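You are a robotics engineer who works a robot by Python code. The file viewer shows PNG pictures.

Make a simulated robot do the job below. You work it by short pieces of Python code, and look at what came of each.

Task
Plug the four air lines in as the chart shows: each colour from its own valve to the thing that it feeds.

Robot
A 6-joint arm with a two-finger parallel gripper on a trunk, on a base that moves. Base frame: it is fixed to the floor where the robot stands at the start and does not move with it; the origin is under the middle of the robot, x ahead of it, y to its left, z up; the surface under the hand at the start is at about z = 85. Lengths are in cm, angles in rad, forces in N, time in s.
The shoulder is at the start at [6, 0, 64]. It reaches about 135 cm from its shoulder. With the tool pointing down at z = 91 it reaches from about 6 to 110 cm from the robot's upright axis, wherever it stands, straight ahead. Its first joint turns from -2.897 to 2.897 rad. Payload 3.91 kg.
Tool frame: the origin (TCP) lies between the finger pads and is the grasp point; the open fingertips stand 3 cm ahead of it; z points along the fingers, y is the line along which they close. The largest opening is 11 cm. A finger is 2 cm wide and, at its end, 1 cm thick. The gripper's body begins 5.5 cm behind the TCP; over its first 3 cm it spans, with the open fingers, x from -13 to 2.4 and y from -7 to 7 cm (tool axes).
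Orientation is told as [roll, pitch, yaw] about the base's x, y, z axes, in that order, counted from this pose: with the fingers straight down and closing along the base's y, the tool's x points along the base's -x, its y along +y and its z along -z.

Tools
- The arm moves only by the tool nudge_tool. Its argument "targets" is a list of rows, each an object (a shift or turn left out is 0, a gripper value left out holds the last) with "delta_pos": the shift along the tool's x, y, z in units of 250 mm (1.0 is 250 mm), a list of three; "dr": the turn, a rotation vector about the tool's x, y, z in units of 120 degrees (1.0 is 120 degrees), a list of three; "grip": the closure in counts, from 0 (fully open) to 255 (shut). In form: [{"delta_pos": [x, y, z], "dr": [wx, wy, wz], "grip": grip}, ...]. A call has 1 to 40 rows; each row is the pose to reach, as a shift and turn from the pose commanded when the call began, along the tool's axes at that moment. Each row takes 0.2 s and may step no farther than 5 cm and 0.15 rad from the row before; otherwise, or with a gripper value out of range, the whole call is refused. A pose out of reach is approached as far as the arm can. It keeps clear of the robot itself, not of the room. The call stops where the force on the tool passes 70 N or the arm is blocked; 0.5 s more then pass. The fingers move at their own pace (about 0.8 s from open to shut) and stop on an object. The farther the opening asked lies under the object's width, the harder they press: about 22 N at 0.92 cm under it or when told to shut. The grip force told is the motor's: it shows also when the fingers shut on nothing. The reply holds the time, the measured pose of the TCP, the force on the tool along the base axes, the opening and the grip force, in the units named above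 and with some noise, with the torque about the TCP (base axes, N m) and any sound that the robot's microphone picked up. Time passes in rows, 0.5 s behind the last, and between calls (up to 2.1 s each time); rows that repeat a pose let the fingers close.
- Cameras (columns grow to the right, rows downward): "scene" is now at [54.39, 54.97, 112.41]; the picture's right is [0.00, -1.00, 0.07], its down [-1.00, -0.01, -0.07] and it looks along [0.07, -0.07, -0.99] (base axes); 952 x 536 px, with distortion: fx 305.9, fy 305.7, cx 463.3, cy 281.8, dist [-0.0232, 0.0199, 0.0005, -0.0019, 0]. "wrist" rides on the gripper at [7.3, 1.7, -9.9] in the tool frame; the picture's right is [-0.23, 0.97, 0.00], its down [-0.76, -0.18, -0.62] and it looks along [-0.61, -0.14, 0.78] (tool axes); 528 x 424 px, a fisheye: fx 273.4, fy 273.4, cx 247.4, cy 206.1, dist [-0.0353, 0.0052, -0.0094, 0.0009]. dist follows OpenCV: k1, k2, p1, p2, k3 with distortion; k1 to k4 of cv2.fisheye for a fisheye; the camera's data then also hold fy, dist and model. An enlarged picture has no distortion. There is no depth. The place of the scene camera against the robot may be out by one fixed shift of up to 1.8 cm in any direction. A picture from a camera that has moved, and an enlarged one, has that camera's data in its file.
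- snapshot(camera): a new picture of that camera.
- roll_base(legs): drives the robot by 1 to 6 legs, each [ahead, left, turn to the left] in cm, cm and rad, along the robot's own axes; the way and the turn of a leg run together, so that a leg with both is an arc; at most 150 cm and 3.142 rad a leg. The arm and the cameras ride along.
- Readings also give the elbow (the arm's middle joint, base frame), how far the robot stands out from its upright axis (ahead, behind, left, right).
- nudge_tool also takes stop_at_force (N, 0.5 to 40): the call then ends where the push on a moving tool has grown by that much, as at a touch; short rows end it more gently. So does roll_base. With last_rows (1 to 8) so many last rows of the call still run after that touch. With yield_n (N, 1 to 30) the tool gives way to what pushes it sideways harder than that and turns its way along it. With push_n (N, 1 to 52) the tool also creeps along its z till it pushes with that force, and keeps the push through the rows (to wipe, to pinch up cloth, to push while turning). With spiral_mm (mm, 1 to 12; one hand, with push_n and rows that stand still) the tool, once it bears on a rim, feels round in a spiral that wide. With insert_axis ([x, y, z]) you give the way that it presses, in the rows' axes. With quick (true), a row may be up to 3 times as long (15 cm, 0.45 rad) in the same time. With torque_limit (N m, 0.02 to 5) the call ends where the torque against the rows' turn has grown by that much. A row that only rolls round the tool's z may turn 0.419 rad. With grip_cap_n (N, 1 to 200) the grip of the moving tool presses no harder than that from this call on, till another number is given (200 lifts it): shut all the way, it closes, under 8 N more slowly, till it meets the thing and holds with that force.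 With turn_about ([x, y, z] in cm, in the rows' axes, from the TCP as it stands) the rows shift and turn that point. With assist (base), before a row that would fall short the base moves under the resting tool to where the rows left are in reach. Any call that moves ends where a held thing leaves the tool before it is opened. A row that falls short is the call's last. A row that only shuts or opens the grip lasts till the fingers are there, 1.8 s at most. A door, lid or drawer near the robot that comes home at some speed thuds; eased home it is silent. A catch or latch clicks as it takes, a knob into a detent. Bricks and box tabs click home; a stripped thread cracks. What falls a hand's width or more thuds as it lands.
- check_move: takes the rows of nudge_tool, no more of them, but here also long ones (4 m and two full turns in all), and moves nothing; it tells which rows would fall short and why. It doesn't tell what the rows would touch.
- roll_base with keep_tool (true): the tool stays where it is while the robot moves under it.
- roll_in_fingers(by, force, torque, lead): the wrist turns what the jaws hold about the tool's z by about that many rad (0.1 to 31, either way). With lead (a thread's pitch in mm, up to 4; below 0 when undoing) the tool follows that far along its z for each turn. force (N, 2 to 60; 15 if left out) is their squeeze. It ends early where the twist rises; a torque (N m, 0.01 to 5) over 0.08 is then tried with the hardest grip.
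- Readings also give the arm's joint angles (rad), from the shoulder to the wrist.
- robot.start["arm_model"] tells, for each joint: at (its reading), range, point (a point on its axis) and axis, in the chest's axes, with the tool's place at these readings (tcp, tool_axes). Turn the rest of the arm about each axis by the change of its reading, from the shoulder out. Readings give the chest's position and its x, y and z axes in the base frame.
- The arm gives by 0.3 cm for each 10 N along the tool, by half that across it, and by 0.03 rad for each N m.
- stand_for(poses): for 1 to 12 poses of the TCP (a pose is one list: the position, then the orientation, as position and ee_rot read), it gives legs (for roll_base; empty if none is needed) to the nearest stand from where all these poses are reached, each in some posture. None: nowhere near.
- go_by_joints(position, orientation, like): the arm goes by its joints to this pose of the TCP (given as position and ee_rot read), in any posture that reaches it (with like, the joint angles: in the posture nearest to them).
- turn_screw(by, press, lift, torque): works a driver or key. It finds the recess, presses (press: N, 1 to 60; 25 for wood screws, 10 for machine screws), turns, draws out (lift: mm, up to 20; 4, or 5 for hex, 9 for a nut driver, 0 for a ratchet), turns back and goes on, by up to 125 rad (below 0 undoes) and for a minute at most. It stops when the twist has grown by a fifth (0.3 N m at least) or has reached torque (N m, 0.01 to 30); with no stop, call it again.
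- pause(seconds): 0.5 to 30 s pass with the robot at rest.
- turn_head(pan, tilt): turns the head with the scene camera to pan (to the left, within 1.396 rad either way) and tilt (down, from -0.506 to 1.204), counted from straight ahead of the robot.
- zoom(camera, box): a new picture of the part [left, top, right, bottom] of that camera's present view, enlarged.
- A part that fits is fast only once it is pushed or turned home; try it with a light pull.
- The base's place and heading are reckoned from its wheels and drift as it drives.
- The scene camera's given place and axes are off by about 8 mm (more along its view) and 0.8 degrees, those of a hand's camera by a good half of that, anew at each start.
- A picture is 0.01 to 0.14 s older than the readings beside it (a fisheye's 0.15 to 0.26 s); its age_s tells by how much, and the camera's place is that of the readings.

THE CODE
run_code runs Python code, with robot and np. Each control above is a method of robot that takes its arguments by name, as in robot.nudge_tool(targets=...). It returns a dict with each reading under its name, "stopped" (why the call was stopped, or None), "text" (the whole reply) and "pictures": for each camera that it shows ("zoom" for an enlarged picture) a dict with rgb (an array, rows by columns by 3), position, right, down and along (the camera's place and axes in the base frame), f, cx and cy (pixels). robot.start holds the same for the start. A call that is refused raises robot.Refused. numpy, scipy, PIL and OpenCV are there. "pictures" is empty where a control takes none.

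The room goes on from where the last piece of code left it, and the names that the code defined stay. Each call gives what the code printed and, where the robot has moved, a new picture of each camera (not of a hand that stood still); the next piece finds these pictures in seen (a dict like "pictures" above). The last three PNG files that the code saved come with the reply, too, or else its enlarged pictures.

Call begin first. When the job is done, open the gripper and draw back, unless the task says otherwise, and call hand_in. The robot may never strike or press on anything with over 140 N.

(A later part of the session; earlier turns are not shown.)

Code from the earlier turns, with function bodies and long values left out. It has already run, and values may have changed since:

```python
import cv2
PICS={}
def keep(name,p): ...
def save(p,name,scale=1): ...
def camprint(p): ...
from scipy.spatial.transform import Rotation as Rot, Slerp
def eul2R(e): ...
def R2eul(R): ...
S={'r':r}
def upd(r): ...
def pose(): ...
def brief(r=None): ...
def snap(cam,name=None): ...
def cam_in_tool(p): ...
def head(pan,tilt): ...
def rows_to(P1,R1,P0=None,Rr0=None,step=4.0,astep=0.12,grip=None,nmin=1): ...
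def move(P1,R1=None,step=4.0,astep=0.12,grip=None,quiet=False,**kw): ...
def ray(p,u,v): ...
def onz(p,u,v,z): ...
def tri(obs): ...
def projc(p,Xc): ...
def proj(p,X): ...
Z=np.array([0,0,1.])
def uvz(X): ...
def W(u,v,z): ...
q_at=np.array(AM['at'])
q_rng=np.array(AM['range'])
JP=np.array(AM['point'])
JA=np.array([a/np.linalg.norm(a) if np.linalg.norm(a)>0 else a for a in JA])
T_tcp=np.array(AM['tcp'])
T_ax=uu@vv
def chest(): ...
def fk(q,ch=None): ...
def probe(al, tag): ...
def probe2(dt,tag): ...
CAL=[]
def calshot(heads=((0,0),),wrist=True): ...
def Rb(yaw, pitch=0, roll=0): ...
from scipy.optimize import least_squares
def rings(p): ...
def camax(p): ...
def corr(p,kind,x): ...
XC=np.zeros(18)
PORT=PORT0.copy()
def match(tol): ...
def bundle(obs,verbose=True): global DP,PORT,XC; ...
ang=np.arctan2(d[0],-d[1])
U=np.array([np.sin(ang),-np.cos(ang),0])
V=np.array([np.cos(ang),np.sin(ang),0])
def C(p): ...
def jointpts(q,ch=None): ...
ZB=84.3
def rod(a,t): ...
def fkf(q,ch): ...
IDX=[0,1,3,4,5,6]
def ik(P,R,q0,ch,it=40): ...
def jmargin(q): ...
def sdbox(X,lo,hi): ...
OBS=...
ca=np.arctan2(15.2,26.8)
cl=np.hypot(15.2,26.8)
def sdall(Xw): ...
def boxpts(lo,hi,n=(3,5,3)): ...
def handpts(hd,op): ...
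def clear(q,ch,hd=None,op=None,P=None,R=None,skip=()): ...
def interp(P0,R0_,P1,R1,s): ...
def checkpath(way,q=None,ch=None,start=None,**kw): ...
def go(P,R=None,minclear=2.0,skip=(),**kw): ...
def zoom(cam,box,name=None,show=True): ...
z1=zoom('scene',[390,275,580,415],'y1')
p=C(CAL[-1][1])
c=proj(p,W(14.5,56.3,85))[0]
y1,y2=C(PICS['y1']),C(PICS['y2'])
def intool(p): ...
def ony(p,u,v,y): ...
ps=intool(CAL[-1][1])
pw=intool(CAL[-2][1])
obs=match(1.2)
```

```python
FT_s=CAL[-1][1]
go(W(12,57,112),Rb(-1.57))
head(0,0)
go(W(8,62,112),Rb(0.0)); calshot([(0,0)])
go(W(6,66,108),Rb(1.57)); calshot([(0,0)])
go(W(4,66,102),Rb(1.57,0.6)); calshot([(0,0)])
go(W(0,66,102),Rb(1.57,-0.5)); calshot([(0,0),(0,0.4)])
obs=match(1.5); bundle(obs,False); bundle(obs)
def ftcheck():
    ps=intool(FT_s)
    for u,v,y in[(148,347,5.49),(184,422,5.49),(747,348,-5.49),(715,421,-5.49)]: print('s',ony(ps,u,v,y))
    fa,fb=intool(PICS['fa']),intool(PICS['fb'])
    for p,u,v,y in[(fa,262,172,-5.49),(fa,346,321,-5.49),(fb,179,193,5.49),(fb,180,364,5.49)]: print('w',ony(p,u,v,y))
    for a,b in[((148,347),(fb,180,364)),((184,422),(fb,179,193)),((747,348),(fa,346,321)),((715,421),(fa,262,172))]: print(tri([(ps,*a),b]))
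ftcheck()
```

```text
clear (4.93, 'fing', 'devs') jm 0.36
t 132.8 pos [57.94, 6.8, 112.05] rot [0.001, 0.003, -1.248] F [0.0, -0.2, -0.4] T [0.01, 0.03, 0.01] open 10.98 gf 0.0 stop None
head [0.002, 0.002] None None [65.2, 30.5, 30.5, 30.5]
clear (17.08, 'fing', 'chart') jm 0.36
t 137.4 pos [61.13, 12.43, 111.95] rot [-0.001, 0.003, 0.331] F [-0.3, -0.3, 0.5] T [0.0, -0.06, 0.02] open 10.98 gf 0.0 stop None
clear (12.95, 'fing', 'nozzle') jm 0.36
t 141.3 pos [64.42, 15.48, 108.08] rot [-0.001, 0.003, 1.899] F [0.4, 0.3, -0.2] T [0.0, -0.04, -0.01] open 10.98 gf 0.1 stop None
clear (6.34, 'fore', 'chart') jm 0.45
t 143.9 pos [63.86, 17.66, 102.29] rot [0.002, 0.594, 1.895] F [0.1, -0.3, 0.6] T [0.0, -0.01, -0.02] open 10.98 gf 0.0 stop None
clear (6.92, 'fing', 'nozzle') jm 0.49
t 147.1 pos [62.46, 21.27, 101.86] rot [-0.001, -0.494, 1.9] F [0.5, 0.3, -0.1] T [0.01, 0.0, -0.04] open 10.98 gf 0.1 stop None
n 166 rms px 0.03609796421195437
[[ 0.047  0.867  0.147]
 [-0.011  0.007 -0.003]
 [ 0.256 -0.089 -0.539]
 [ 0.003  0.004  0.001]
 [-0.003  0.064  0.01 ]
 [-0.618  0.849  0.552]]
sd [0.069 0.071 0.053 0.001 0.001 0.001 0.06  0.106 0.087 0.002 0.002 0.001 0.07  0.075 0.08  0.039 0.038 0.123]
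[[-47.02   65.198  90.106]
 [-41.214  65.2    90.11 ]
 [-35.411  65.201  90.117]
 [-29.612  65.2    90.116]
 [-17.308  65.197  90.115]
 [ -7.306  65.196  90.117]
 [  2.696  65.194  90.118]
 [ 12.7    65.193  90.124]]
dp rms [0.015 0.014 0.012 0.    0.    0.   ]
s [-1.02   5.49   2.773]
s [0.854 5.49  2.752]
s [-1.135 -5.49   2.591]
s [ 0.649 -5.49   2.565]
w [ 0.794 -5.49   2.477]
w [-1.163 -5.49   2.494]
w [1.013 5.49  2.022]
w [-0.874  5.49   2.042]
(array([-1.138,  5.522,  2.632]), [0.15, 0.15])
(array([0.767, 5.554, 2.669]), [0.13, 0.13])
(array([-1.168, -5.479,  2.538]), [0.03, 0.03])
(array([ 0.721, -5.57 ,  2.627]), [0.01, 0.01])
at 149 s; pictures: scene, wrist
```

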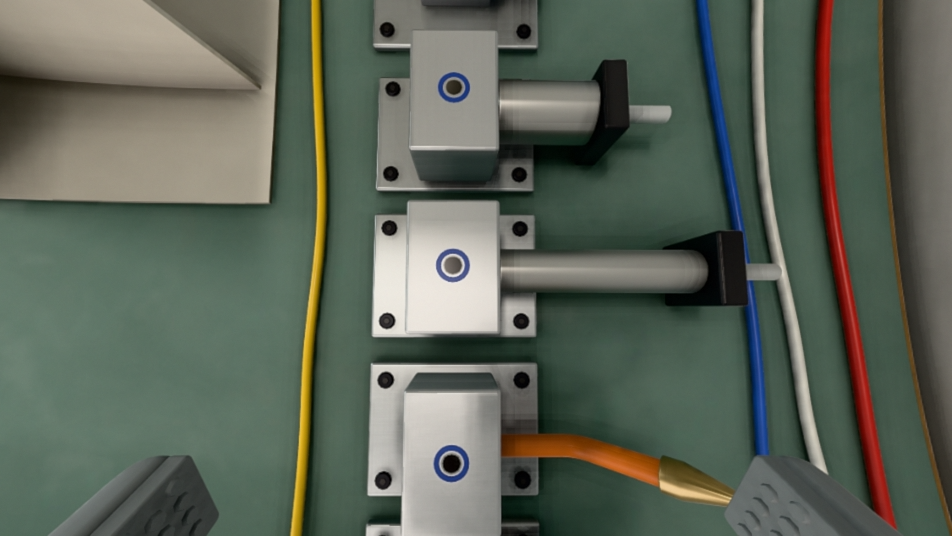

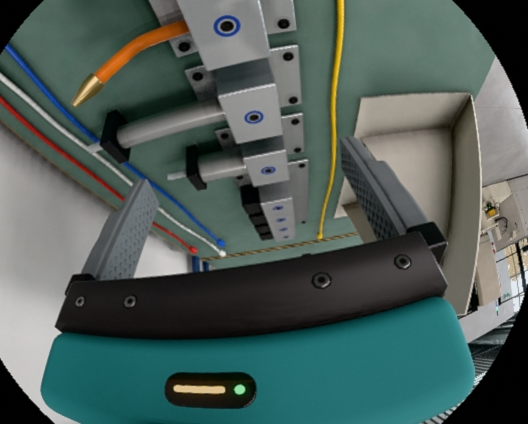

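```python
def orth(A): a,_,b=np.linalg.svd(A); return a@b
Wp=np.array([cam_in_tool(p)[0] for k,p in CAL if k=='w']); WR=np.array([cam_in_tool(p)[1] for k,p in CAL if k=='w'])
WC_p=Wp.mean(0); WC_R=orth(WR.mean(0)); print(WC_p,Wp.std(0),WR.std(0).max())
def tcp_from_wrist(p):
    R=orth(camax(p))@WC_R.T; return p['position']-R@WC_p,R
# exact tool pose of the fingertip pictures
i=[j for j,(k,p) in enumerate(CAL) if p is FT_s][0]; Pf,Rf=tcp_from_wrist(CAL[i-1][1]); print(Pf-FT_s['tcp'])
FTO=[(FT_s,148,347,-1,1),(FT_s,184,422,1,1),(FT_s,747,348,-1,-1),(FT_s,715,421,1,-1),(PICS['fa'],262,172,1,-1),(PICS['fa'],346,321,-1,-1),(PICS['fb'],179,193,1,1),(PICS['fb'],180,364,-1,1)]
def bundle(obs,verbose=True):
    global XC,PORT,DP,FTP
    n=len(CAL); byc={}
    for o in obs: byc.setdefault(o[0],[]).append(o)
    def res(x):
        X=x[18:42].reshape(8,3); w,zt,yo=x[42:45]; out=[]
        for ci,oo in byc.items():
            k,p=CAL[ci]; q=corr(p,k,x[:18])
            out.append(((proj(q,X[[o[1] for o in oo]])-np.array([o[2:] for o in oo]))/0.1).ravel())
        for p,u,v,sx,sy in FTO:
            q=corr(p,p.get('kind','s'),x[:18]); o,d=ray(q,u,v); Xf=Pf+Rf@[sx*w,sy*yo,zt]; out.append(np.cross(d,Xf-o)/0.03)
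        out.append(x[:18]/np.array([.8]*3+[.015]*3+[.5]*3+[.01]*3+[.1]*3+[1]*3)); out.append([(zt-3)/0.15,(yo-5.5)/0.05])
        return np.concatenate(out)
    s=least_squares(res,np.r_[XC,PORT.ravel(),0.95,3,5.5],loss='soft_l1',x_scale='jac',max_nfev=200)
    XC=s.x[:18]; PORT=s.x[18:42].reshape(8,3); FTP=s.x[42:]
    sd=np.sqrt(np.diag(np.linalg.inv(s.jac.T@s.jac)))
    if verbose:
        print('n',len(obs),'rms px',np.sqrt(np.mean(s.fun[:2*len(obs)]**2))*.1,s.nfev); print(XC.reshape(6,3)); print('sd',sd[:18]); print(uvz(PORT)); print(FTP,sd[42:], s.fun[2*len(obs):2*len(obs)+24]*.03)
bundle(obs)
y1,y2=C(PICS['y1']),C(PICS['y2'])
for nm,a,b in[('tip',(473,48),(458,110)),('FL',(400,196),(386,223)),('FR',(546,196),(525,223)),('BL',(400,406),(388,367)),('BR',(547,405),(518,366))]:
    X,e=tri([(y1,*a),(y2,*b)]); print(nm,uvz(X),e)
```

```text
[ 7.273  1.669 -9.862] [0.097 0.063 0.084] 0.0014965584325914798
[ 0.1   -0.177  0.2  ]
n 166 rms px 0.23352123723105234 11
[[ 0.013  0.853  0.164]
 [-0.012  0.007 -0.004]
 [ 0.266 -0.11  -0.545]
 [ 0.002  0.004  0.001]
 [ 0.005  0.035 -0.003]
 [-0.605  0.842  0.571]]
sd [0.009 0.008 0.003 0.    0.    0.    0.025 0.032 0.023 0.001 0.001 0.    0.007 0.01  0.006 0.008 0.007 0.028]
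[[-47.003  65.197  90.122]
 [-41.197  65.2    90.126]
 [-35.393  65.203  90.14 ]
 [-29.596  65.204  90.134]
 [-17.293  65.207  90.129]
 [ -7.291  65.211  90.136]
 [  2.704  65.214  90.138]
 [ 12.71   65.207  90.136]]
[0.942 2.82  5.552] [0.021 0.039 0.024] [ 0.031 -0.134 -0.115  0.044 -0.103 -0.115 -0.008  0.002  0.012  0.028 -0.003 -0.042  0.022 -0.026  0.009  0.08   0.001 -0.028  0.011  0.077 -0.026  0.076
  0.091 -0.013]
tip [15.868 55.542 85.85 ] [0.0, 0.0]
FL [14.123 56.408 85.877] [0.0, 0.0]
FR [14.116 54.678 85.86 ] [0.0, 0.0]
BL [11.646 56.406 85.916] [0.0, 0.0]
BR [11.646 54.673 85.894] [0.0, 0.0]
at 149 s; pictures: none, as the robot has not moved
```

```python
PU=np.array([-45.76,-39.96,-34.16,-28.36,-16.05,-6.05,3.95,13.95]); PV=65.86; PZ=90.13; ZB=85.1
BF={'O':np.zeros(3)}
def uvz(X): X=np.array(X)-BF['O']; return np.array([X@U,X@V,X[...,2]]).T
def W(u,v,z): return BF['O']+u*U+v*V+z*Z
def setframe(Pw,ids):
    global U,V,ang
    Pw=np.array(Pw); pu=PU[list(ids)]; A=np.c_[pu,np.ones(len(pu))]; sol=np.linalg.lstsq(A,Pw[:,:2],rcond=None)[0]
    d=sol[0]/np.linalg.norm(sol[0]); ang=np.arctan2(d[0],-d[1]); U=np.array([np.sin(ang),-np.cos(ang),0]); V=np.array([np.cos(ang),np.sin(ang),0])
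    O=Pw.mean(0)-pu.mean()*U-PV*V; O[2]=0; BF['O']=O; print('frame',O,np.degrees(ang))
setframe(PORT,range(8)); print(uvz(PORT))
for k,(lo,hi) in OBS.items(): OBS[k]=(lo,[hi[0],hi[1],hi[2]+0.8])
def gcount(w): return float(np.clip(round(255*(1-w/11.0)),0,255))
def grip(w,n=1,**kw):
    r=upd(robot.nudge_tool(targets=[{'grip':gcount(w)}]*n,**kw)); brief(r); return r
head(0,0)
go(W(6,66,110),Rb(1.57)); go(W(12,66,112),Rb(0)); go(W(27,72,110),Rb(-1.57))
p=C(snap('scene','wall1')); save(p,'a')
go(W(15,66,110),eul2R([0,0,-1.5708-0.002]))
print(S['r']['stands out'],pose()[0])
grip(2.0); print(S['r']['stands out'],pose()[0])
```

```text
frame [-1.01   0.951  0.   ] 18.78600928070033
[[-45.763  65.857  90.122]
 [-39.957  65.859  90.126]
 [-34.154  65.861  90.14 ]
 [-28.356  65.861  90.134]
 [-16.053  65.861  90.129]
 [ -6.051  65.863  90.136]
 [  3.944  65.864  90.138]
 [ 13.95   65.854  90.136]]
head [0.002, 0.0] None None [70.6, 30.5, 30.9, 30.5]
clear (7.88, 'fing', 'nozzle') jm 0.39
t 152.4 pos [63.45, 16.42, 110.27] rot [0.001, -0.003, 1.9] F [-0.4, -0.2, 0.4] T [0.0, -0.02, 0.04] open 10.98 gf 0.1 stop None
clear (14.53, 'fing', 'nozzle') jm 0.35
t 156.3 pos [65.34, 10.85, 111.76] rot [-0.005, 0.001, 0.327] F [-0.1, 0.6, -0.2] T [0.01, -0.01, 0.01] open 10.98 gf 0.0 stop None
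clear (13.57, 'head', 'sign') jm 0.36
t 159.7 pos [75.67, -1.48, 110.08] rot [0.007, 0.007, -1.239] F [0.6, 0.5, -0.9] T [0.0, 0.01, 0.02] open 10.98 gf 0.1 stop None
clear (14.53, 'upper', 'bench') jm 0.37
t 161.2 pos [66.33, 8.19, 109.86] rot [0.0, -0.007, -1.571] F [0.2, 0.0, 0.4] T [0.01, 0.02, -0.04] open 10.98 gf 0.1 stop None
[73.4, 30.5, 30.5, 30.5] [ 66.33   8.19 109.86]
t 162.1 pos [66.32, 8.16, 109.83] rot [-0.004, -0.007, -1.576] F [-0.5, -0.2, 0.4] T [-0.01, -0.04, 0.02] open 1.97 gf 0.1 stop None
    {'mean force': [-0.02, -0.06, 0.05]}
[72.1, 30.5, 30.5, 30.5] [ 66.32   8.16 109.83]
at 162 s; pictures: scene, wrist, a.png
```

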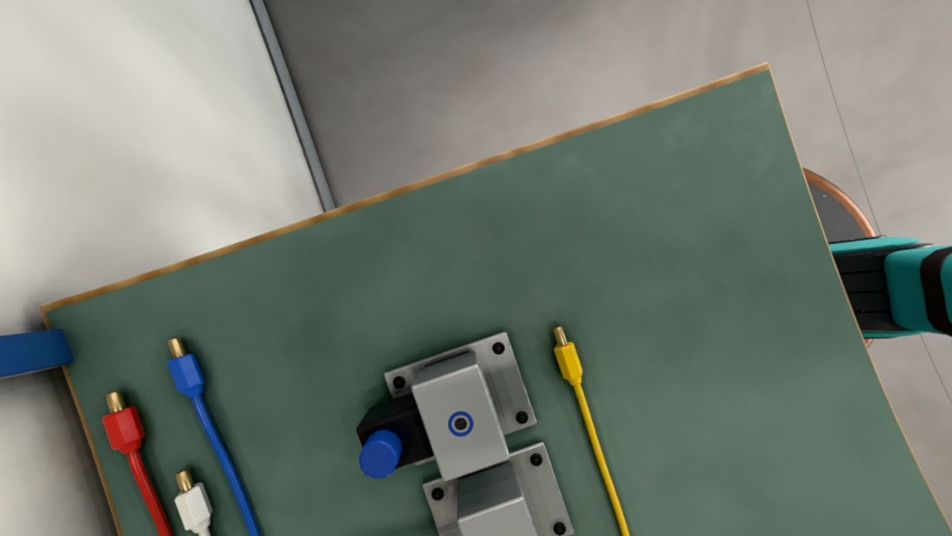

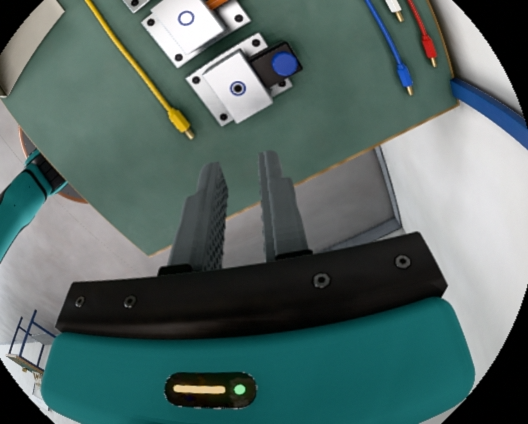

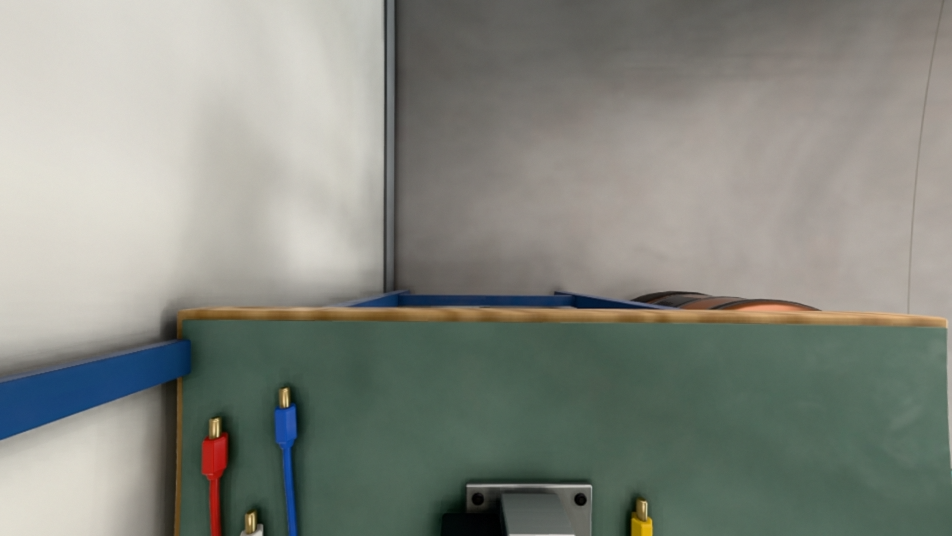

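```python
p=C(PICS['wall1'])
for nm,(u,v,z) in dict(floor=(396,150,0),floor2=(396,20,0),bb_top=(385,150,10),backR=(178,311,ZB),frontR=(947,319,ZB),post1=(190,340,ZB),post2=(190,374,ZB),red=(215,418,ZB+.75),blue=(285,388,ZB+.75),white=(251,512,ZB+.75),yel=(642,499,ZB+.75),leg=(400,291,0),leg2=(557,292,0)).items(): print(nm,uvz(onz(p,u,v,z)))
def graspR(a,phi):
    a=np.array(a,float); a=a/np.linalg.norm(a); dn=-Z-a*(-Z@a); dn/=np.linalg.norm(dn); f=np.radians(phi)
    x=a*np.sin(f)-dn*np.cos(f)*np.sign(f); z=a*np.cos(f)+dn*abs(np.sin(f)); return np.c_[x,np.cross(z,x),z]
def pickpose(T,a,phi,s=3.6,h=0.15):
    R=graspR(a,phi); a=np.array(a)/np.linalg.norm(a); c=np.array(T,float)-a*s; c[2]=ZB+h
    return c-R@np.array([-np.sign(phi)*0.97,0,3.0]),R
def insR(az,phi):   # az: heading of the fingers' lean, from +u toward +v
    hh=np.cos(az)*U+np.sin(az)*V; f=np.radians(phi); z=-Z*np.cos(f)+hh*abs(np.sin(f)); x=-Z*np.sin(f)-hh*np.cos(f)*np.sign(f); return np.c_[x,np.cross(z,x),z]
def chest_at(u,v,hd):
    A=Rot.from_euler('z',ang+hd).as_matrix(); return W(u,v,64.06)+A@[6.17,0.03,0],A
def seedq(P,R,ch):
    d=ch[1].T@(P-ch[0]); out=[]
    for q7 in(-1.5,1.5):
        q,ok=ik(P,R,[-np.arctan2(d[1],d[0]),0.5,0,1.2,0,1.4,q7],ch)
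        q[6]=(q[6]+np.pi)%(2*np.pi)-np.pi
        if ok and q[5]>0 and q[3]>0: return q
    return None
def handpts(hd,op):
    pan,tilt=hd
    Rh=rod([1,0,0],-pan)@rod([0,1,0],tilt)
    H=boxpts([-1.7,-3.3,0],[1.7,3.3,8.8],(2,3,4))@Rh.T+[-10.95,0,-13]; w=max(5.8,op/2+1.5)
    B=boxpts([-2.4,-w,-13],[2.4,w,-5.5]); Wc=np.r_[boxpts([5,-1.3,-13],[9.9,4.7,-11],(2,3,2)),boxpts([5,-1.3,-9],[8,4.7,-8.3],(2,3,1))]
    F=np.r_[boxpts([-1,op/2,-5],[1,op/2+1,3.05],(2,2,5)),boxpts([-1,-op/2-1,-5],[1,-op/2,3.05],(2,2,5))]
    return {'head':H,'body':B,'wcam':Wc,'fing':F}
TIPS={'yel':(-68,56),'wh':(-69.3,86.3),'bl':(-58.5,83.4),'red':(-61.2,92.5)}
def insP(i,R,phi,up=0):
    G=np.array([0,0,2.4]); return W(PU[i],PV,PZ+1.9+up)-R@G
for bu,bv in[(-90,0),(-100,0),(-110,0),(-120,0)]:
    ch=chest_at(bu,bv,-0.7); print('base',bu,bv)
    for k,(tu,tv) in TIPS.items():
        P,R=pickpose(W(tu,tv,0),-U,52); q=seedq(P,R,ch)
        print('  ',k,None if q is None else (q.round(2),clear(q,ch,hd=(1.39 if R[:,1]@V*(1 if k=='yel' else -1)>0 else -1.39,0.4),op=3,skip=('fing',))))
    for i in(0,3):
        for az in(0,-0.4,-0.8):
            R=insR(az,52); P=insP(i,R,52); q=seedq(P,R,ch)
            print('   port',i,az,None if q is None else (q.round(2),clear(q,ch,hd=(1.39,0.4),op=2,skip=('fing',))))
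```

```text
floor [81.705 96.343  0.   ]
floor2 [128.393  96.399  -0.   ]
bb_top [77.596 97.763 10.   ]
backR [32.906 96.31  85.1  ]
frontR [32.824 31.494 85.1  ]
post1 [30.384 95.31  85.1  ]
post2 [27.417 95.321 85.1  ]
red [23.916 92.581 85.85 ]
blue [26.496 86.685 85.85 ]
white [15.894 89.523 85.85 ]
yel [17.1   56.157 85.85 ]
leg [30.449 94.693  0.   ]
leg2 [30.472 37.282  0.   ]
base -90 0
   yel (array([-0.1 ,  0.1 ,  0.  ,  1.89,  0.53,  1.56,  0.85]), (-3.05, 'fore', 'chart'))
   wh (array([-0.31,  0.54,  0.  ,  1.27,  0.6 ,  1.62,  1.12]), (3.0, 'head', 'bench'))
   bl (array([-0.18,  0.58,  0.  ,  1.2 ,  0.57,  1.7 ,  1.03]), (0.69, 'fore', 'chart'))
   red (array([-0.25,  0.72,  0.  ,  0.95,  0.6 ,  1.75,  1.15]), (-0.8, 'wrist', 'wall'))
   port 0 0 (array([-0.35,  0.14,  0.  ,  1.81, -1.01,  1.07,  1.68]), (6.56, 'body', 'valves'))
   port 0 -0.4 (array([-0.37,  0.26,  0.  ,  1.66, -0.92,  1.41,  1.89]), (5.52, 'body', 'valves'))
   port 0 -0.8 (array([-0.34,  0.37,  0.  ,  1.5 , -0.8 ,  1.71,  2.08]), (5.0, 'body', 'valves'))
   port 3 0 (array([-0.13,  0.27,  0.  ,  1.65, -0.99,  0.92,  1.51]), (-2.37, 'fore', 'chart'))
   port 3 -0.4 (array([-0.16,  0.38,  0.  ,  1.49, -0.95,  1.28,  1.72]), (-0.36, 'fore', 'chart'))
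   port 3 -0.8 (array([-0.16,  0.5 ,  0.  ,  1.3 , -0.87,  1.63,  1.91]), (-0.76, 'fore', 'chart'))
base -100 0
   yel (array([0.02, 0.2 , 0.  , 1.77, 0.48, 1.64, 0.77]), (-2.08, 'fore', 'chart'))
   wh (array([-0.21,  0.62,  0.  ,  1.13,  0.58,  1.72,  1.07]), (3.0, 'head', 'bench'))
   bl (array([-0.09,  0.69,  0.  ,  1.01,  0.55,  1.82,  1.  ]), (2.56, 'upper', 'bench'))
   red (array([-0.17,  0.85,  0.  ,  0.72,  0.59,  1.89,  1.13]), (-3.41, 'upper', 'bench'))
   port 0 0 (array([-0.22,  0.21,  0.  ,  1.73, -1.  ,  0.98,  1.59]), (6.56, 'body', 'valves'))
   port 0 -0.4 (array([-0.24,  0.32,  0.  ,  1.58, -0.95,  1.33,  1.8 ]), (5.52, 'body', 'valves'))
   port 0 -0.8 (array([-0.23,  0.44,  0.  ,  1.4 , -0.85,  1.66,  1.98]), (5.0, 'body', 'valves'))
   port 3 0 (array([-0.02,  0.36,  0.  ,  1.51, -0.95,  0.86,  1.39]), (-0.71, 'fore', 'chart'))
   port 3 -0.4 (array([-0.06,  0.47,  0.  ,  1.34, -0.95,  1.23,  1.62]), (1.75, 'fore', 'chart'))
   port 3 -0.8 (array([-0.06,  0.61,  0.  ,  1.12, -0.89,  1.6 ,  1.79]), (1.87, 'fore', 'chart'))
base -110 0
   yel (array([0.12, 0.32, 0.  , 1.61, 0.44, 1.72, 0.7 ]), (-1.21, 'fore', 'chart'))
   wh (array([-0.12,  0.74,  0.  ,  0.93,  0.56,  1.83,  1.04]), (0.88, 'upper', 'bench'))
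   bl (array([-0.01,  0.85,  0.  ,  0.73,  0.54,  1.97,  0.99]), (-1.77, 'upper', 'bench'))
   red None
   port 0 0 (array([-0.1 ,  0.29,  0.  ,  1.62, -0.98,  0.9 ,  1.48]), (6.56, 'body', 'valves'))
   port 0 -0.4 (array([-0.13,  0.4 ,  0.  ,  1.45, -0.95,  1.27,  1.7 ]), (5.52, 'body', 'valves'))
   port 0 -0.8 (array([-0.13,  0.53,  0.  ,  1.25, -0.88,  1.62,  1.88]), (5.01, 'body', 'valves'))
   port 3 0 (array([ 0.07,  0.48,  0.  ,  1.33, -0.88,  0.82,  1.25]), (0.93, 'fore', 'chart'))
   port 3 -0.4 (array([ 0.03,  0.59,  0.  ,  1.15, -0.93,  1.21,  1.5 ]), (2.28, 'wcam', 'valves'))
   port 3 -0.8 (array([ 0.02,  0.75,  0.  ,  0.87, -0.91,  1.6 ,  1.66]), (1.87, 'upper', 'bench'))
base -120 0
   yel (array([0.2 , 0.44, 0.  , 1.42, 0.4 , 1.81, 0.66]), (-0.39, 'fore', 'chart'))
   wh (array([-0.04,  0.91,  0.  ,  0.62,  0.56,  2.  ,  1.05]), (-4.17, 'upper', 'bench'))
   bl None
   red None
   port 0 0 (array([ 0.  ,  0.39,  0.  ,  1.47, -0.93,  0.85,  1.36]), (6.56, 'body', 'valves'))
   port 0 -0.4 (array([-0.04,  0.5 ,  0.  ,  1.3 , -0.94,  1.23,  1.59]), (5.52, 'body', 'valves'))
   port 0 -0.8 (array([-0.04,  0.64,  0.  ,  1.06, -0.9 ,  1.6 ,  1.76]), (4.61, 'upper', 'bench'))
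   port 3 0 (array([ 0.15,  0.62,  0.  ,  1.11, -0.79,  0.83,  1.1 ]), (2.28, 'wcam', 'valves'))
   port 3 -0.4 (array([ 0.1 ,  0.75,  0.  ,  0.88, -0.88,  1.22,  1.36]), (2.28, 'wcam', 'valves'))
   port 3 -0.8 (array([ 0.09,  1.01,  0.  ,  0.38, -0.92,  1.69,  1.43]), (-5.65, 'upper', 'bench'))
at 162 s; pictures: none, as the robot has not moved
```

```python
OBS['wall']=([-300,97.7,0],[300,120,300]); OBS['bench']=([-200,31.5,80],[33,96.4,ZB]); OBS['postR']=([27.3,95.1,80],[30.6,98,137]); OBS['postL']=([-79,95,80],[-67,98,137])
HAND=('head','body','wcam','fing')
def armclear(P,R,ch):
    q=seedq(P,R,ch)
    if q is None or jmargin(q)<0.05: return -9
    return clear(q,ch,skip=HAND)[0]
us=[-75,-80,-85,-90,-95,-100,-105,-110,-115,-120]
def scan(nm,P,R):
    for bv in(2,-4):
        print('%-18s v%3d'%(nm,bv),np.array([armclear(P,R,chest_at(bu,bv,-0.7)) for bu in us]).round(1))
print(us)
for k,(tu,tv) in TIPS.items():
    for phi in(50,60):
        scan(k+' %d'%phi,*pickpose(W(tu,tv,0),-U,phi))
for i in(3,2):
    for phi in(50,60):
        for az in(-0.2,-0.5):
            R=insR(az,phi); scan('V%d %d %.1f'%(i+1,phi,az),insP(i,R,phi,2),R)
```

```text
[-75, -80, -85, -90, -95, -100, -105, -110, -115, -120]
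yel 50             v  2 [-4.8 -4.  -3.6 -3.1 -2.6 -2.2 -1.8 -1.4 -0.9 -0.5]
yel 50             v -4 [-5.  -4.4 -3.8 -3.4 -3.  -2.6 -2.1 -1.7 -1.3 -0.8]
yel 60             v  2 [-2.8 -2.1 -1.5 -1.  -0.7 -0.4 -0.1  0.2  0.5  0.8]
yel 60             v -4 [-3.  -2.4 -1.8 -1.3 -0.9 -0.6 -0.3 -0.   0.3  0.6]
wh 50              v  2 [ 2.2  3.9  4.8  4.1  3.3  2.4  1.4 -0.2 -2.  -9. ]
wh 50              v -4 [ 0.9  2.7  4.6  5.5  4.5  3.2  1.5 -0.6 -9.  -9. ]
wh 60              v  2 [ 4.3  5.6  5.5  4.8  4.   3.2  2.2  1.  -0.7 -2.6]
wh 60              v -4 [ 3.1  4.9  5.6  5.6  5.4  4.3  2.7  0.8 -1.5 -9. ]
bl 50              v  2 [-2.2 -1.8 -0.8  0.7  2.4  1.4 -0.3 -9.  -9.  -9. ]
bl 50              v -4 [-4.5 -3.9 -2.2 -0.2  1.8  1.7 -0.8 -9.  -9.  -9. ]
bl 60              v  2 [-0.6  0.1  1.3  2.6  3.6  2.6  1.  -0.8 -3.2 -9. ]
bl 60              v -4 [-2.6 -1.7 -0.3  1.4  3.1  3.   0.9 -2.3 -9.  -9. ]
red 50             v  2 [-2.3 -0.6 -0.6 -0.8 -2.3 -4.1 -9.  -9.  -9.  -9. ]
red 50             v -4 [-3.2 -1.  -0.6 -1.7 -3.9 -9.  -9.  -9.  -9.  -9. ]
red 60             v  2 [-0.6 -0.6 -0.6 -0.6 -1.2 -2.8 -4.9 -9.  -9.  -9. ]
red 60             v -4 [-1.3 -0.6 -0.6 -0.6 -2.6 -5.  -9.  -9.  -9.  -9. ]
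V4 50 -0.2         v  2 [-1.7 -1.4 -1.  -0.4  0.3  1.   1.8  2.5  3.3  4.1]
V4 50 -0.2         v -4 [-2.4 -2.4 -2.  -1.5 -0.8 -0.   0.8  1.6  2.5  3.6]
V4 50 -0.5         v  2 [-0.7 -0.6 -0.2  0.5  1.3  2.2  3.1  4.1  3.   0.9]
V4 50 -0.5         v -4 [-1.8 -1.9 -1.6 -1.  -0.1  0.9  2.   3.2  3.5 -0.5]
V4 60 -0.2         v  2 [-2.8 -1.7 -0.7  0.3  1.3  2.2  3.2  4.1  5.1  5. ]
V4 60 -0.2         v -4 [-3.7 -2.6 -1.5 -0.6  0.5  1.5  2.5  3.5  4.5  5.6]
V4 60 -0.5         v  2 [-1.7 -0.8  0.1  1.2  2.3  3.5  4.6  4.6  3.   1.2]
V4 60 -0.5         v -4 [-3.1 -2.2 -1.1  0.1  1.3  2.6  3.9  5.2  3.9  0.7]
V3 50 -0.2         v  2 [-0.2  0.8  1.8  2.7  3.6  4.4  5.2  5.9  6.6  6.4]
V3 50 -0.2         v -4 [-0.9  0.   1.   2.   2.8  3.6  4.4  5.1  5.9  6.7]
V3 50 -0.5         v  2 [0.5 1.5 2.5 3.5 4.5 5.5 6.4 6.1 5.  3.3]
V3 50 -0.5         v -4 [-0.6  0.4  1.4  2.4  3.4  4.4  5.4  6.5  6.2  4. ]
V3 60 -0.2         v  2 [0.3 1.6 2.8 4.  5.  5.9 6.2 6.2 6.2 6.2]
V3 60 -0.2         v -4 [-0.3  0.9  2.1  3.3  4.4  5.3  6.2  6.2  6.2  6.2]
V3 60 -0.5         v  2 [0.6 1.9 3.3 4.6 5.8 6.2 6.2 5.9 4.8 3.3]
V3 60 -0.5         v -4 [-0.3  1.   2.3  3.7  5.   6.1  6.2  6.2  6.2  4.2]
at 162 s; pictures: none, as the robot has not moved
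```

```python
def base_uv():
    x,y,h=S['r']['robot x, y, heading']; b=uvz([x,y,0]); return b[0],b[1],h-ang
def drive_to(u,v,**kw):
    x,y,h=S['r']['robot x, y, heading']; d=W(u,v,0)-[x,y,0]
    leg=[float(d[0]*np.cos(h)+d[1]*np.sin(h)),float(-d[0]*np.sin(h)+d[1]*np.cos(h)),0.0]
    # the arm rides along: test it against the room on the way
    c,A=chest(); q=np.array(S['r']['joint angles']); w=min(clear(q,(c+d*s,A)) for s in np.linspace(0,1,25))
    print('leg',np.round(leg,1),'clear',w)
    if w[0]<3: raise Exception('unsafe')
    r=upd(robot.roll_base(legs=[leg],**kw)); brief(r); print('base',np.round(base_uv(),3)); return r
go(W(12,60,120),Rb(-0.5)); go(W(5,38,125),Rb(0,-0.2))
print(base_uv())
drive_to(-78,-1)
```

```text
clear (15.44, 'fing', 'knob') jm 0.2
t 165.1 pos [59.74, 8.97, 120.16] rot [0.003, -0.003, -0.172] F [-0.5, 0.5, -0.3] T [-0.01, 0.01, -0.01] open 1.97 gf 0.1 stop None
clear (18.62, 'fing', 'chart') jm 0.22
t 166.9 pos [36.59, 8.46, 124.92] rot [0.005, -0.197, 0.326] F [-0.1, 0.3, 0.4] T [-0.03, 0.03, -0.01] open 1.97 gf 0.0 stop None
(np.float64(1.1404871051444998), np.float64(0.7105519197204767), np.float64(-0.3298777152584324))
leg [-27.3  74.3   0. ] clear (13.93, 'fing', 'chart')
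t 171.3 pos [9.49, 83.85, 124.94] rot [0.006, -0.197, 0.321] F [-0.2, 0.3, -0.2] T [0.03, 0.01, -0.02] open 1.97 gf 0.1 stop None
base [-79.061  -0.496  -0.336]
at 171 s; pictures: scene, wrist
```

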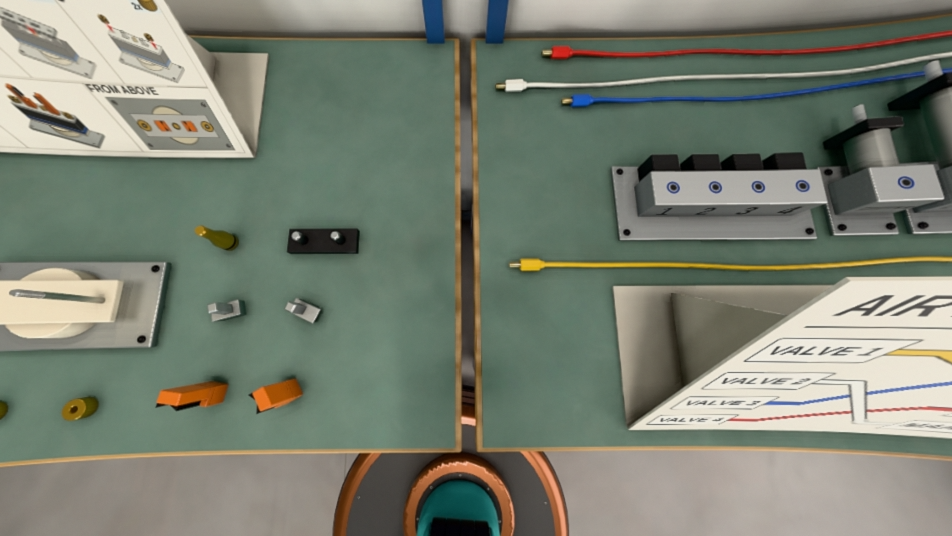

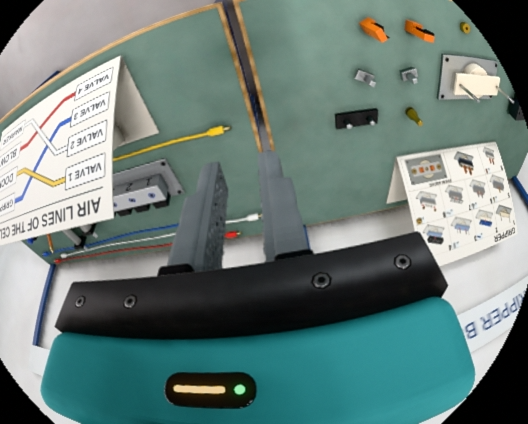

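```python
def ports(): return np.array([W(u,PV,PZ) for u in PU])
def localize(pics,tol=2.5,apply=True,zfree=False):
    global U,V,ang,PZ
    ob=[]
    for p in pics:
        q=C(p); rg=rings(p); X=ports(); pr=proj(q,X); dep=np.linalg.norm(X-q['position'],axis=1)
        for r_ in rg:
            d=np.linalg.norm(pr-r_[:2],axis=1)*dep/p['f']; j=d.argmin()
            if d[j]<tol: ob.append((q,j,r_[0],r_[1]))
    if len(ob)<2: print('too few rings',len(ob)); return
    c=ports()[[o[1] for o in ob]].mean(0)
    def mv(x): return (ports()-c)@rod(Z,x[2]).T+c+[x[0],x[1],x[3]]
    def res(x):
        X=mv(x); return np.r_[np.concatenate([(proj(q,X[j])[0]-[u,v])/0.3 for q,j,u,v in ob]),x[3]/(0.3 if zfree else 0.01),x[2]/0.02]
    s=least_squares(res,np.zeros(4),loss='soft_l1'); print('loc n',len(ob),'ids',sorted(set(int(o[1]) for o in ob)),'shift',s.x,'rms px',np.sqrt(np.mean(s.fun[:-2]**2))*.3)
    if apply: setframe(mv(s.x),range(8))
    return s.x
p=snap('scene','L0'); localize([p])
q=C(p)
for nm,(u,v,z) in dict(black=(358,253,ZB),or1=(300,400,ZB),or2=(160,405,ZB),brass=(200,230,ZB+4),plate=(168,262,ZB),ch=(256,157,ZB),chb=(268,54,ZB),gapL=(457,300,ZB),gapR=(475,300,ZB),post=(503,43,ZB),post2=(486,43,ZB),front=(550,451,ZB),chbase=(613,287,ZB),plateL=(619,240,ZB+.4)).items(): print(nm,uvz(onz(q,u,v,z)))
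OBS['nb']=([-135,35,80],[-84,62,93]); OBS['nbchart']=([-150,70,80],[-103,95,114])
go(W(-66,66,116),Rb(0,0)); p=snap('scene','L1'); w=snap('wrist','Lw1'); localize([p,PICS['L0']],zfree=True); localize([w],apply=False,zfree=True)
print(tri([(C(PICS['L0']),848,277),(C(PICS['c0']),310,329)]) if 0 else '')
```

```text
loc n 3 ids [0, 1, 2] shift [0.136 1.464 0.002 0.   ] rms px 0.04657136171922461
frame [-0.77   2.328  0.   ] 18.88667407082042
black [-90.077  58.111  85.1  ]
or1 [-96.719  37.581  85.1  ]
or2 [-115.158   37.175   85.1  ]
brass [-110.252   60.316   89.1  ]
plate [-117.669   56.9     85.1  ]
ch [-107.007   73.852   85.1  ]
chb [-107.166   92.927   85.1  ]
gapL [-75.526  51.071  85.1  ]
gapR [-72.954  51.057  85.1  ]
post [-67.538  95.265  85.1  ]
post2 [-70.447  95.266  85.1  ]
front [-63.289  30.98   85.1  ]
chbase [-52.889  52.84   85.1  ]
plateL [-51.499  59.829  85.5  ]
clear (15.06, 'fing', 'chart') jm 0.25
t 173.7 pos [40.19, 86.17, 116.11] rot [-0.005, -0.003, 0.327] F [-0.3, -0.5, 0.2] T [0.03, 0.0, 0.0] open 1.97 gf 0.0 stop None
loc n 9 ids [0, 1, 2, 3, 4] shift [ 0.01  -0.007  0.001  0.006] rms px 0.07458606042466633
frame [-0.702  2.267  0.   ] 18.94729737644427
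loc n 3 ids [0, 1, 2] shift [ 0.023 -0.155 -0.     0.145] rms px 0.053904921700222735
at 174 s; pictures: scene, wrist
```

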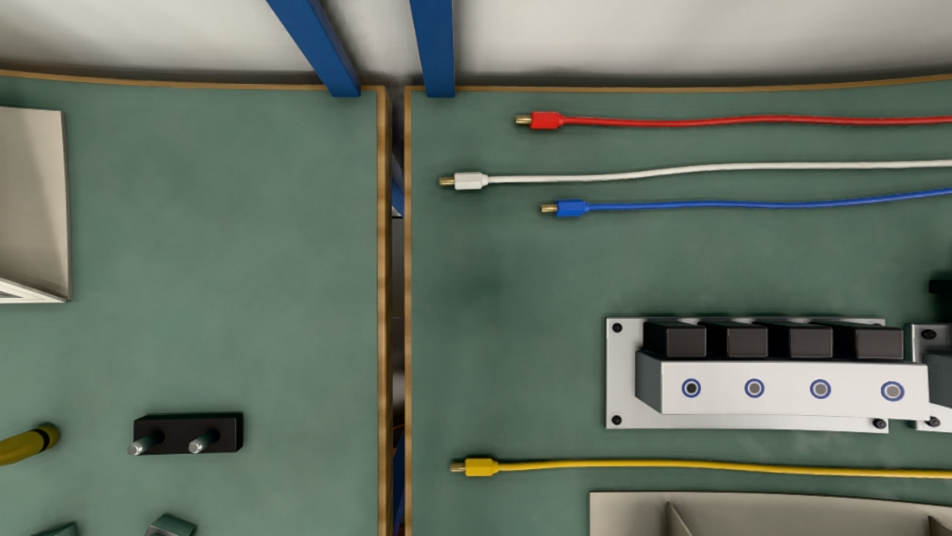

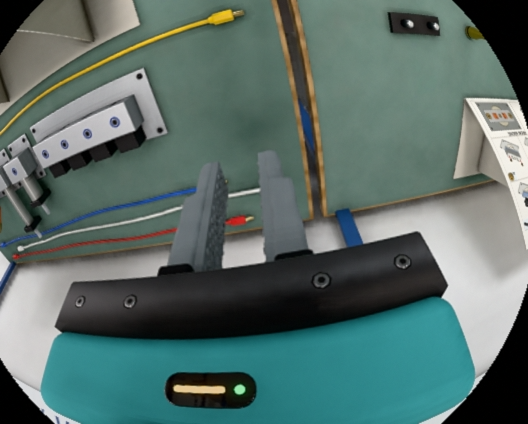

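```python
from scipy.optimize import minimize
def perp(a):
    e=np.cross(a,Z); 
    if np.linalg.norm(e)<0.3: e=np.cross(a,V)
    e/=np.linalg.norm(e); return e,np.cross(e,a)
PARTS=[[(0,0.29),(0.15,0.39),(1.6,0.39)],[(1.6,0.7),(1.75,0.82),(4.22,0.82),(4.4,0.68)],[(4.4,0.55),(5.05,0.42)]]
def plugpts(T,a):
    e,f=perp(a); t=np.linspace(0,2*np.pi,24,endpoint=False); ring=np.cos(t)[:,None]*e+np.sin(t)[:,None]*f
    return [np.concatenate([T-a*s+r_*ring for s,r_ in part]) for part in PARTS]
def drawplug(p,T,a,im=None,sc=1,off=(0,0),col=(255,0,255)):
    im=p['rgb'].copy() if im is None else im
    for X in plugpts(T,a):
        px=(proj(p,X)-off+0.5)*sc-0.5; h=cv2.convexHull((px*16).astype(np.int32)); cv2.polylines(im,[h],True,col,1,cv2.LINE_AA,4)
    return im
def crop(p,c,half,sc):
    x0,y0=int(c[0]-half[0]),int(c[1]-half[1]); M=np.array([[sc,0,(-x0+0.5)*sc-0.5],[0,sc,(-y0+0.5)*sc-0.5]],float)
    return cv2.warpAffine(p['rgb'],M,(int(2*half[0]*sc),int(2*half[1]*sc)),flags=cv2.INTER_CUBIC),(x0,y0)
def findplug(p,tip,yaw,zc=None):
    q=C(p); zc=ZB+0.75 if zc is None else zc
    def TA(x): return W(x[0],x[1],zc),np.cos(x[2])*U+np.sin(x[2])*V
    x0=np.array([tip[0],tip[1],yaw]); T,a=TA(x0); c=proj(q,T-2.4*a)[0]
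    pp=np.concatenate([proj(q,X) for X in plugpts(T,a)]); hs=np.abs(pp-c).max()*1.6; sc=120/hs
    im,off=crop(q,c,(hs,hs),sc); f=cv2.GaussianBlur(im.astype(np.float32),(0,0),1)+8; n=f/f.sum(2,keepdims=True)
    bg=np.median(n.reshape(-1,3),0); lb=np.median(f.sum(2))
    m=np.maximum(np.clip((np.linalg.norm(n-bg,axis=2)-0.035)/0.05,0,1),np.clip((f.sum(2)/lb-1.25)/0.4,0,1))
    def cost(x):
        t=np.zeros(m.shape,np.uint8); T,a=TA(x)
        for X in plugpts(T,a):
            px=(proj(q,X)-off+0.5)*sc-0.5; cv2.fillConvexPoly(t,cv2.convexHull((px*16).astype(np.int32)),255,cv2.LINE_AA,4)
        t=cv2.GaussianBlur(t,(0,0),1.5)/255.; return -(t*(2*m-1)).sum()
    best=min((minimize(cost,x0+[du,dv,0],method='Nelder-Mead',options=dict(initial_simplex=x0+[du,dv,0]+np.r_[np.zeros((1,3)),np.diag([.4,.4,.12])],xatol=2e-3,fatol=0.5)) for du,dv in[(0,0),(.5,.3),(-.5,-.3)]),key=lambda s:s.fun)
    T,a=TA(best.x); im2,off2=crop(q,c,(hs,hs),sc*1.5); return best.x,drawplug(q,T,a,im2,sc*1.5,off2)[:358,:358]
q=C(PICS['L1']); ims=[]; PL={}
for k,px in dict(red=(516,120),wh=(440,181),bl=(541,208),yel=(450,467)).items():
    t=uvz(onz(q,*px,ZB+.75)); x,im=findplug(PICS['L1'],t,np.pi); PL[k]=x; ims.append(im); print(k,x)
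save(np.concatenate(ims,1),'a')
```

```text
red [-61.081  92.473   3.149]
wh [-69.146  86.005   3.184]
bl [-58.522  83.314   3.146]
yel [-67.87   56.176   3.133]
at 174 s; pictures: a.png
```

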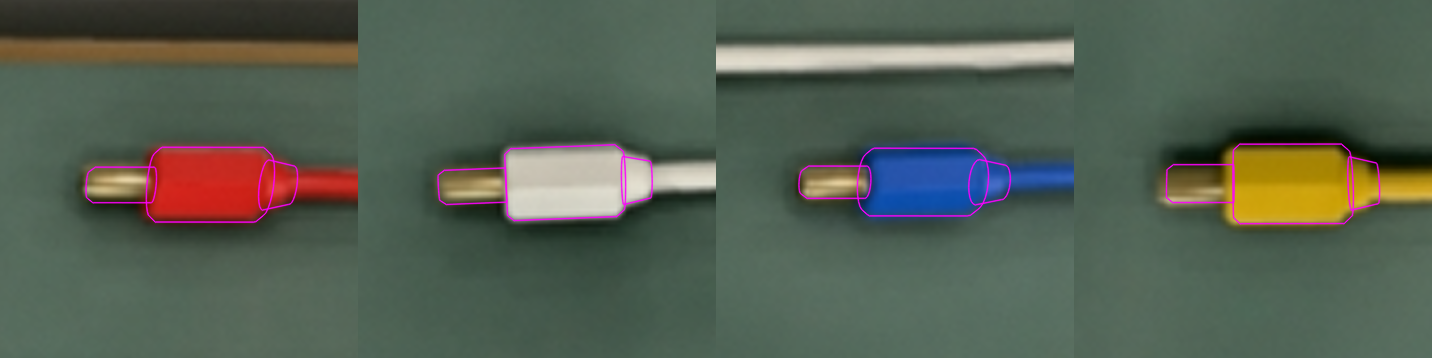

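```python
def upd(r):
    if 'position' in r:
        S['r']=r; w=r.get('pictures',{}).get('wrist')
        S['x']=tcp_from_wrist(w) if w else None
    return r
def pose():
    if S.get('x') is None: S['x']=tcp_from_wrist(robot.snapshot(camera='wrist')['pictures']['wrist'])
    return S['x'][0].copy(),S['x'][1].copy()
S['x']=None
def err(P,R):
    p,r=pose(); return np.linalg.norm(P-p),np.linalg.norm(Rot.from_matrix(r.T@R).as_rotvec())
def fine(P,R,tol=0.05,atol=0.006,n=4,**kw):
    for i in range(n):
        e=err(P,R)
        if e[0]<tol and e[1]<atol: break
        if e[0]>1.5: raise Exception(('far',e))
        r=move(P,R,quiet=True,**kw)
        if r['stopped']: break
    p,r_=pose(); print('fine',i,(uvz(p)-uvz(P)).round(3),round(err(P,R)[1],4))
def shift(d,step=0.5,**kw):
    P,R=pose(); return move(P+d,R,step=step,**kw)
def lowest(op=None):
    P,R=pose(); op=S['r']['opening'] if op is None else op
    return (boxpts([-1,-op/2-1,3],[1,op/2+1,3],(2,2,1))@R.T+P)[:,2].min()
head(-1.39,0.4); grip(3.2)
P,R=pickpose(W(-68,78,0),-U,50)
go(W(-64,76,108),Rb(-1.57)); go(P+[0,0,8],R); go(P+[0,0,1.2],R,minclear=1.0); fine(P+[0,0,1.2],R); print(lowest()-ZB)
r=shift(np.array([0,0,-2.0]),step=0.1,stop_at_force=3); print(r['text']); print(lowest()-ZB)
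r=upd(robot.pause(seconds=0.5)); brief(); print(lowest()-ZB)
shift(np.array([0,0,3.0]),step=1)
```

```text
head [-1.389, 0.4] None None [79.5, 30.5, 30.5, 30.5]
t 176.1 pos [40.42, 86.12, 115.94] rot [-0.003, 0.001, 0.327] F [0.9, 0.0, 0.4] T [0.03, 0.03, 0.0] open 3.18 gf 0.1 stop None
    {'mean force': [-0.09, -0.27, 0.23]}
clear (12.4, 'wrist', 'sign') jm 0.27
t 179.6 pos [50.36, 87.68, 108.03] rot [-0.001, 0.0, -1.236] F [-0.2, 0.6, -0.2] T [-0.01, 0.0, 0.0] open 3.18 gf 0.1 stop None
clear (3.06, 'fore', 'chart') jm 0.38
t 182.0 pos [52.54, 87.51, 96.22] rot [0.008, 0.697, -1.236] F [0.0, 0.8, 0.1] T [0.0, 0.0, 0.02] open 3.18 gf 0.1 stop None
clear (1.03, 'head', 'valves') jm 0.43
t 183.1 pos [52.63, 87.54, 89.5] rot [-0.001, 0.702, -1.244] F [-0.6, 0.2, -1.1] T [0.0, -0.02, -0.02] open 3.18 gf 0.1 stop None
fine 3 [-0.029  0.017 -0.025] 0.0088
1.30000706128871
t 189.8 pos [52.58, 87.42, 88.03] rot [0.003, 0.7, -1.247] F [-0.1, 0.7, 3.2] T [0.04, 0.03, 0.01] open 3.17 gf 0.2 stop stopped in row 17: the force on the tool changed by as much as was asked; the commanded pose now lies on the row's line, as far along as the tool got
    {'stopped in row 17': "the force on the tool changed by as much as was asked; the commanded pose now lies on the row's line, as far along as the tool got"}
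t: 189.8
position: [52.58, 87.42, 88.03]
ee_rot: [0.003, 0.7, -1.247]
ft_force: [-0.1, 0.7, 3.2]
ft_torque: [0.04, 0.03, 0.01]
opening: 3.17
grasp_force: 0.2
joint angles: [0.003, 0.342, 0.0, 1.574, 0.658, 1.503, 1.096]
elbow: [3.21, 75.69, 118.02]
joints allow a turn about the tool's z of: [1.92, -4.014]
robot x, y, heading: [-26.93, 75.63, -0.008]
stands out: [89.4, 30.5, 30.5, 30.5]
chest position: [-21.02, 75.65, 63.85]
chest axes: [[1.0, -0.0063, -0.0045], [0.0063, 1.0, -0.0001], [0.0045, 0.0, 1.0]]
head pan, tilt: [-1.389, 0.401]
stopped in row 17: the force on the tool changed by as much as was asked; the commanded pose now lies on the row's line, as far along as the tool got
-0.1442591826911439
t 190.3 pos [52.57, 87.42, 88.03] rot [0.003, 0.7, -1.246] F [-0.4, 0.5, 1.2] T [0.0, 0.02, -0.02] open 3.17 gf 0.0 stop None
    {'mean force': [0.45, 0.23, 1.39]}
-0.1479487476806014
t 191.6 pos [52.43, 87.37, 91.02] rot [0.005, 0.699, -1.245] F [0.1, 0.4, -0.1] T [0.0, 0.03, 0.01] open 3.18 gf 0.0 stop None
at 192 s; pictures: scene, wrist
```

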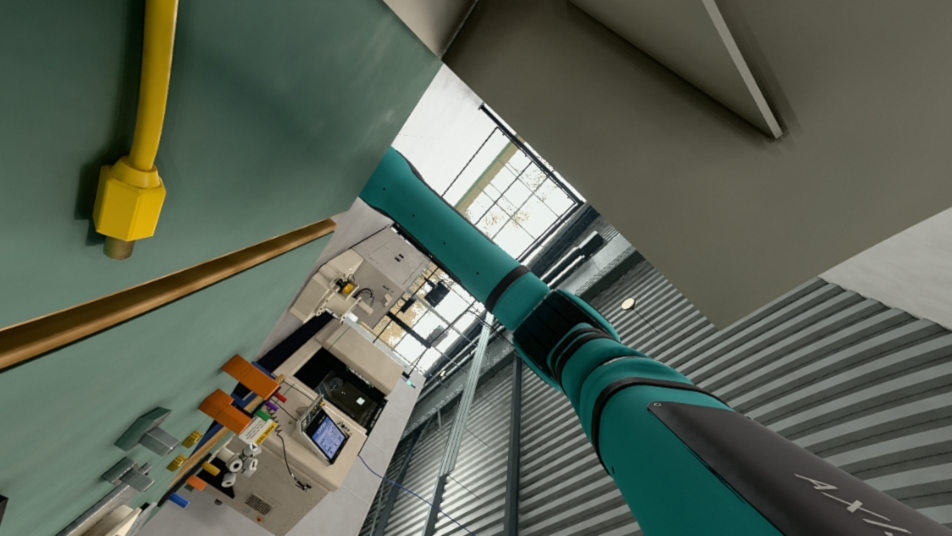

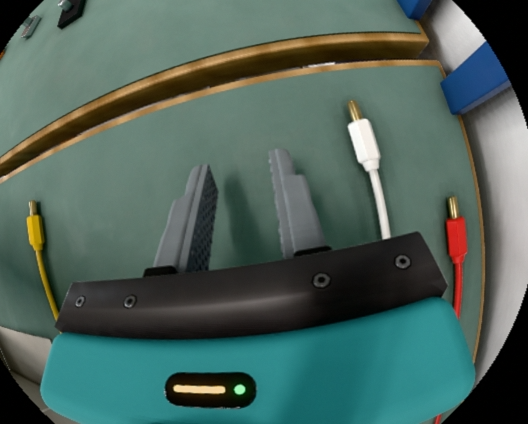

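```python
def avec(x): return np.cos(x[2])*U+np.sin(x[2])*V
def toppose(x,phi,roll,s=3.0,h=0.0,op=2.6):
    a=avec(x); R=rod(a,roll)@graspR(a,phi); c=W(x[0],x[1],ZB+0.75)-a*s
    # the finger's middle line runs through the plug's axis; the lowest corner stands h over the bench
    low=(boxpts([-1,-op/2-1,3],[1,op/2+1,3],(2,2,1))@R.T)[:,2].min()
    t=(ZB+h-low-c[2])/(-R[2,2]); return c-R[:,2]*t,R
x=PL['red']; P,R=toppose(x,78,np.radians(13)); 
if (-R[:,2])@V>0: P,R=toppose(x,78,-np.radians(13))
print(uvz(P),uvz(P-20.5*R[:,2]), R.T@(W(x[0],x[1],ZB+.75)-3*avec(x)-P))
grip(2.6)
go(W(-64,78,100),Rb(-1.57,0.2)); head(0,0.4)
for up in(8,4,2,0):
    q=seedq(P-R[:,2]*up,R,chest()); print(up,q,clear(q,chest(),skip=('fing',)),clear(q,chest(),skip=HAND))
```

```text
[-57.459  91.847  88.679] [-53.162  87.369 108.217] [-0.     0.     2.968]
t 192.2 pos [52.43, 87.37, 91.0] rot [0.004, 0.699, -1.245] F [-0.5, -0.6, -0.6] T [0.01, 0.02, 0.0] open 2.59 gf 0.0 stop None
    {'mean force': [0.1, 0.0, -0.18]}
clear (3.72, 'fore', 'chart') jm 0.47
t 193.8 pos [52.09, 88.11, 99.94] rot [-0.003, 0.199, -1.243] F [-0.6, -0.3, 0.0] T [-0.01, 0.01, 0.02] open 2.59 gf 0.0 stop None
head [-0.002, 0.401] None None [86.9, 30.5, 30.5, 30.5]
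8 [-0.046  0.447  0.     1.196  0.272  1.349  1.207] (3.02, 'body', 'wall') (4.86, 'wrist', 'wall')
4 [-0.058  0.461  0.     1.245  0.274  1.286  1.202] (2.15, 'body', 'wall') (3.99, 'wrist', 'wall')
2 [-0.064  0.469  0.     1.267  0.276  1.255  1.2  ] (1.71, 'body', 'wall') (3.55, 'wrist', 'wall')
0 [-0.07   0.478  0.     1.287  0.278  1.225  1.197] (1.27, 'body', 'wall') (3.11, 'wrist', 'wall')
at 196 s; pictures: scene, wrist
```

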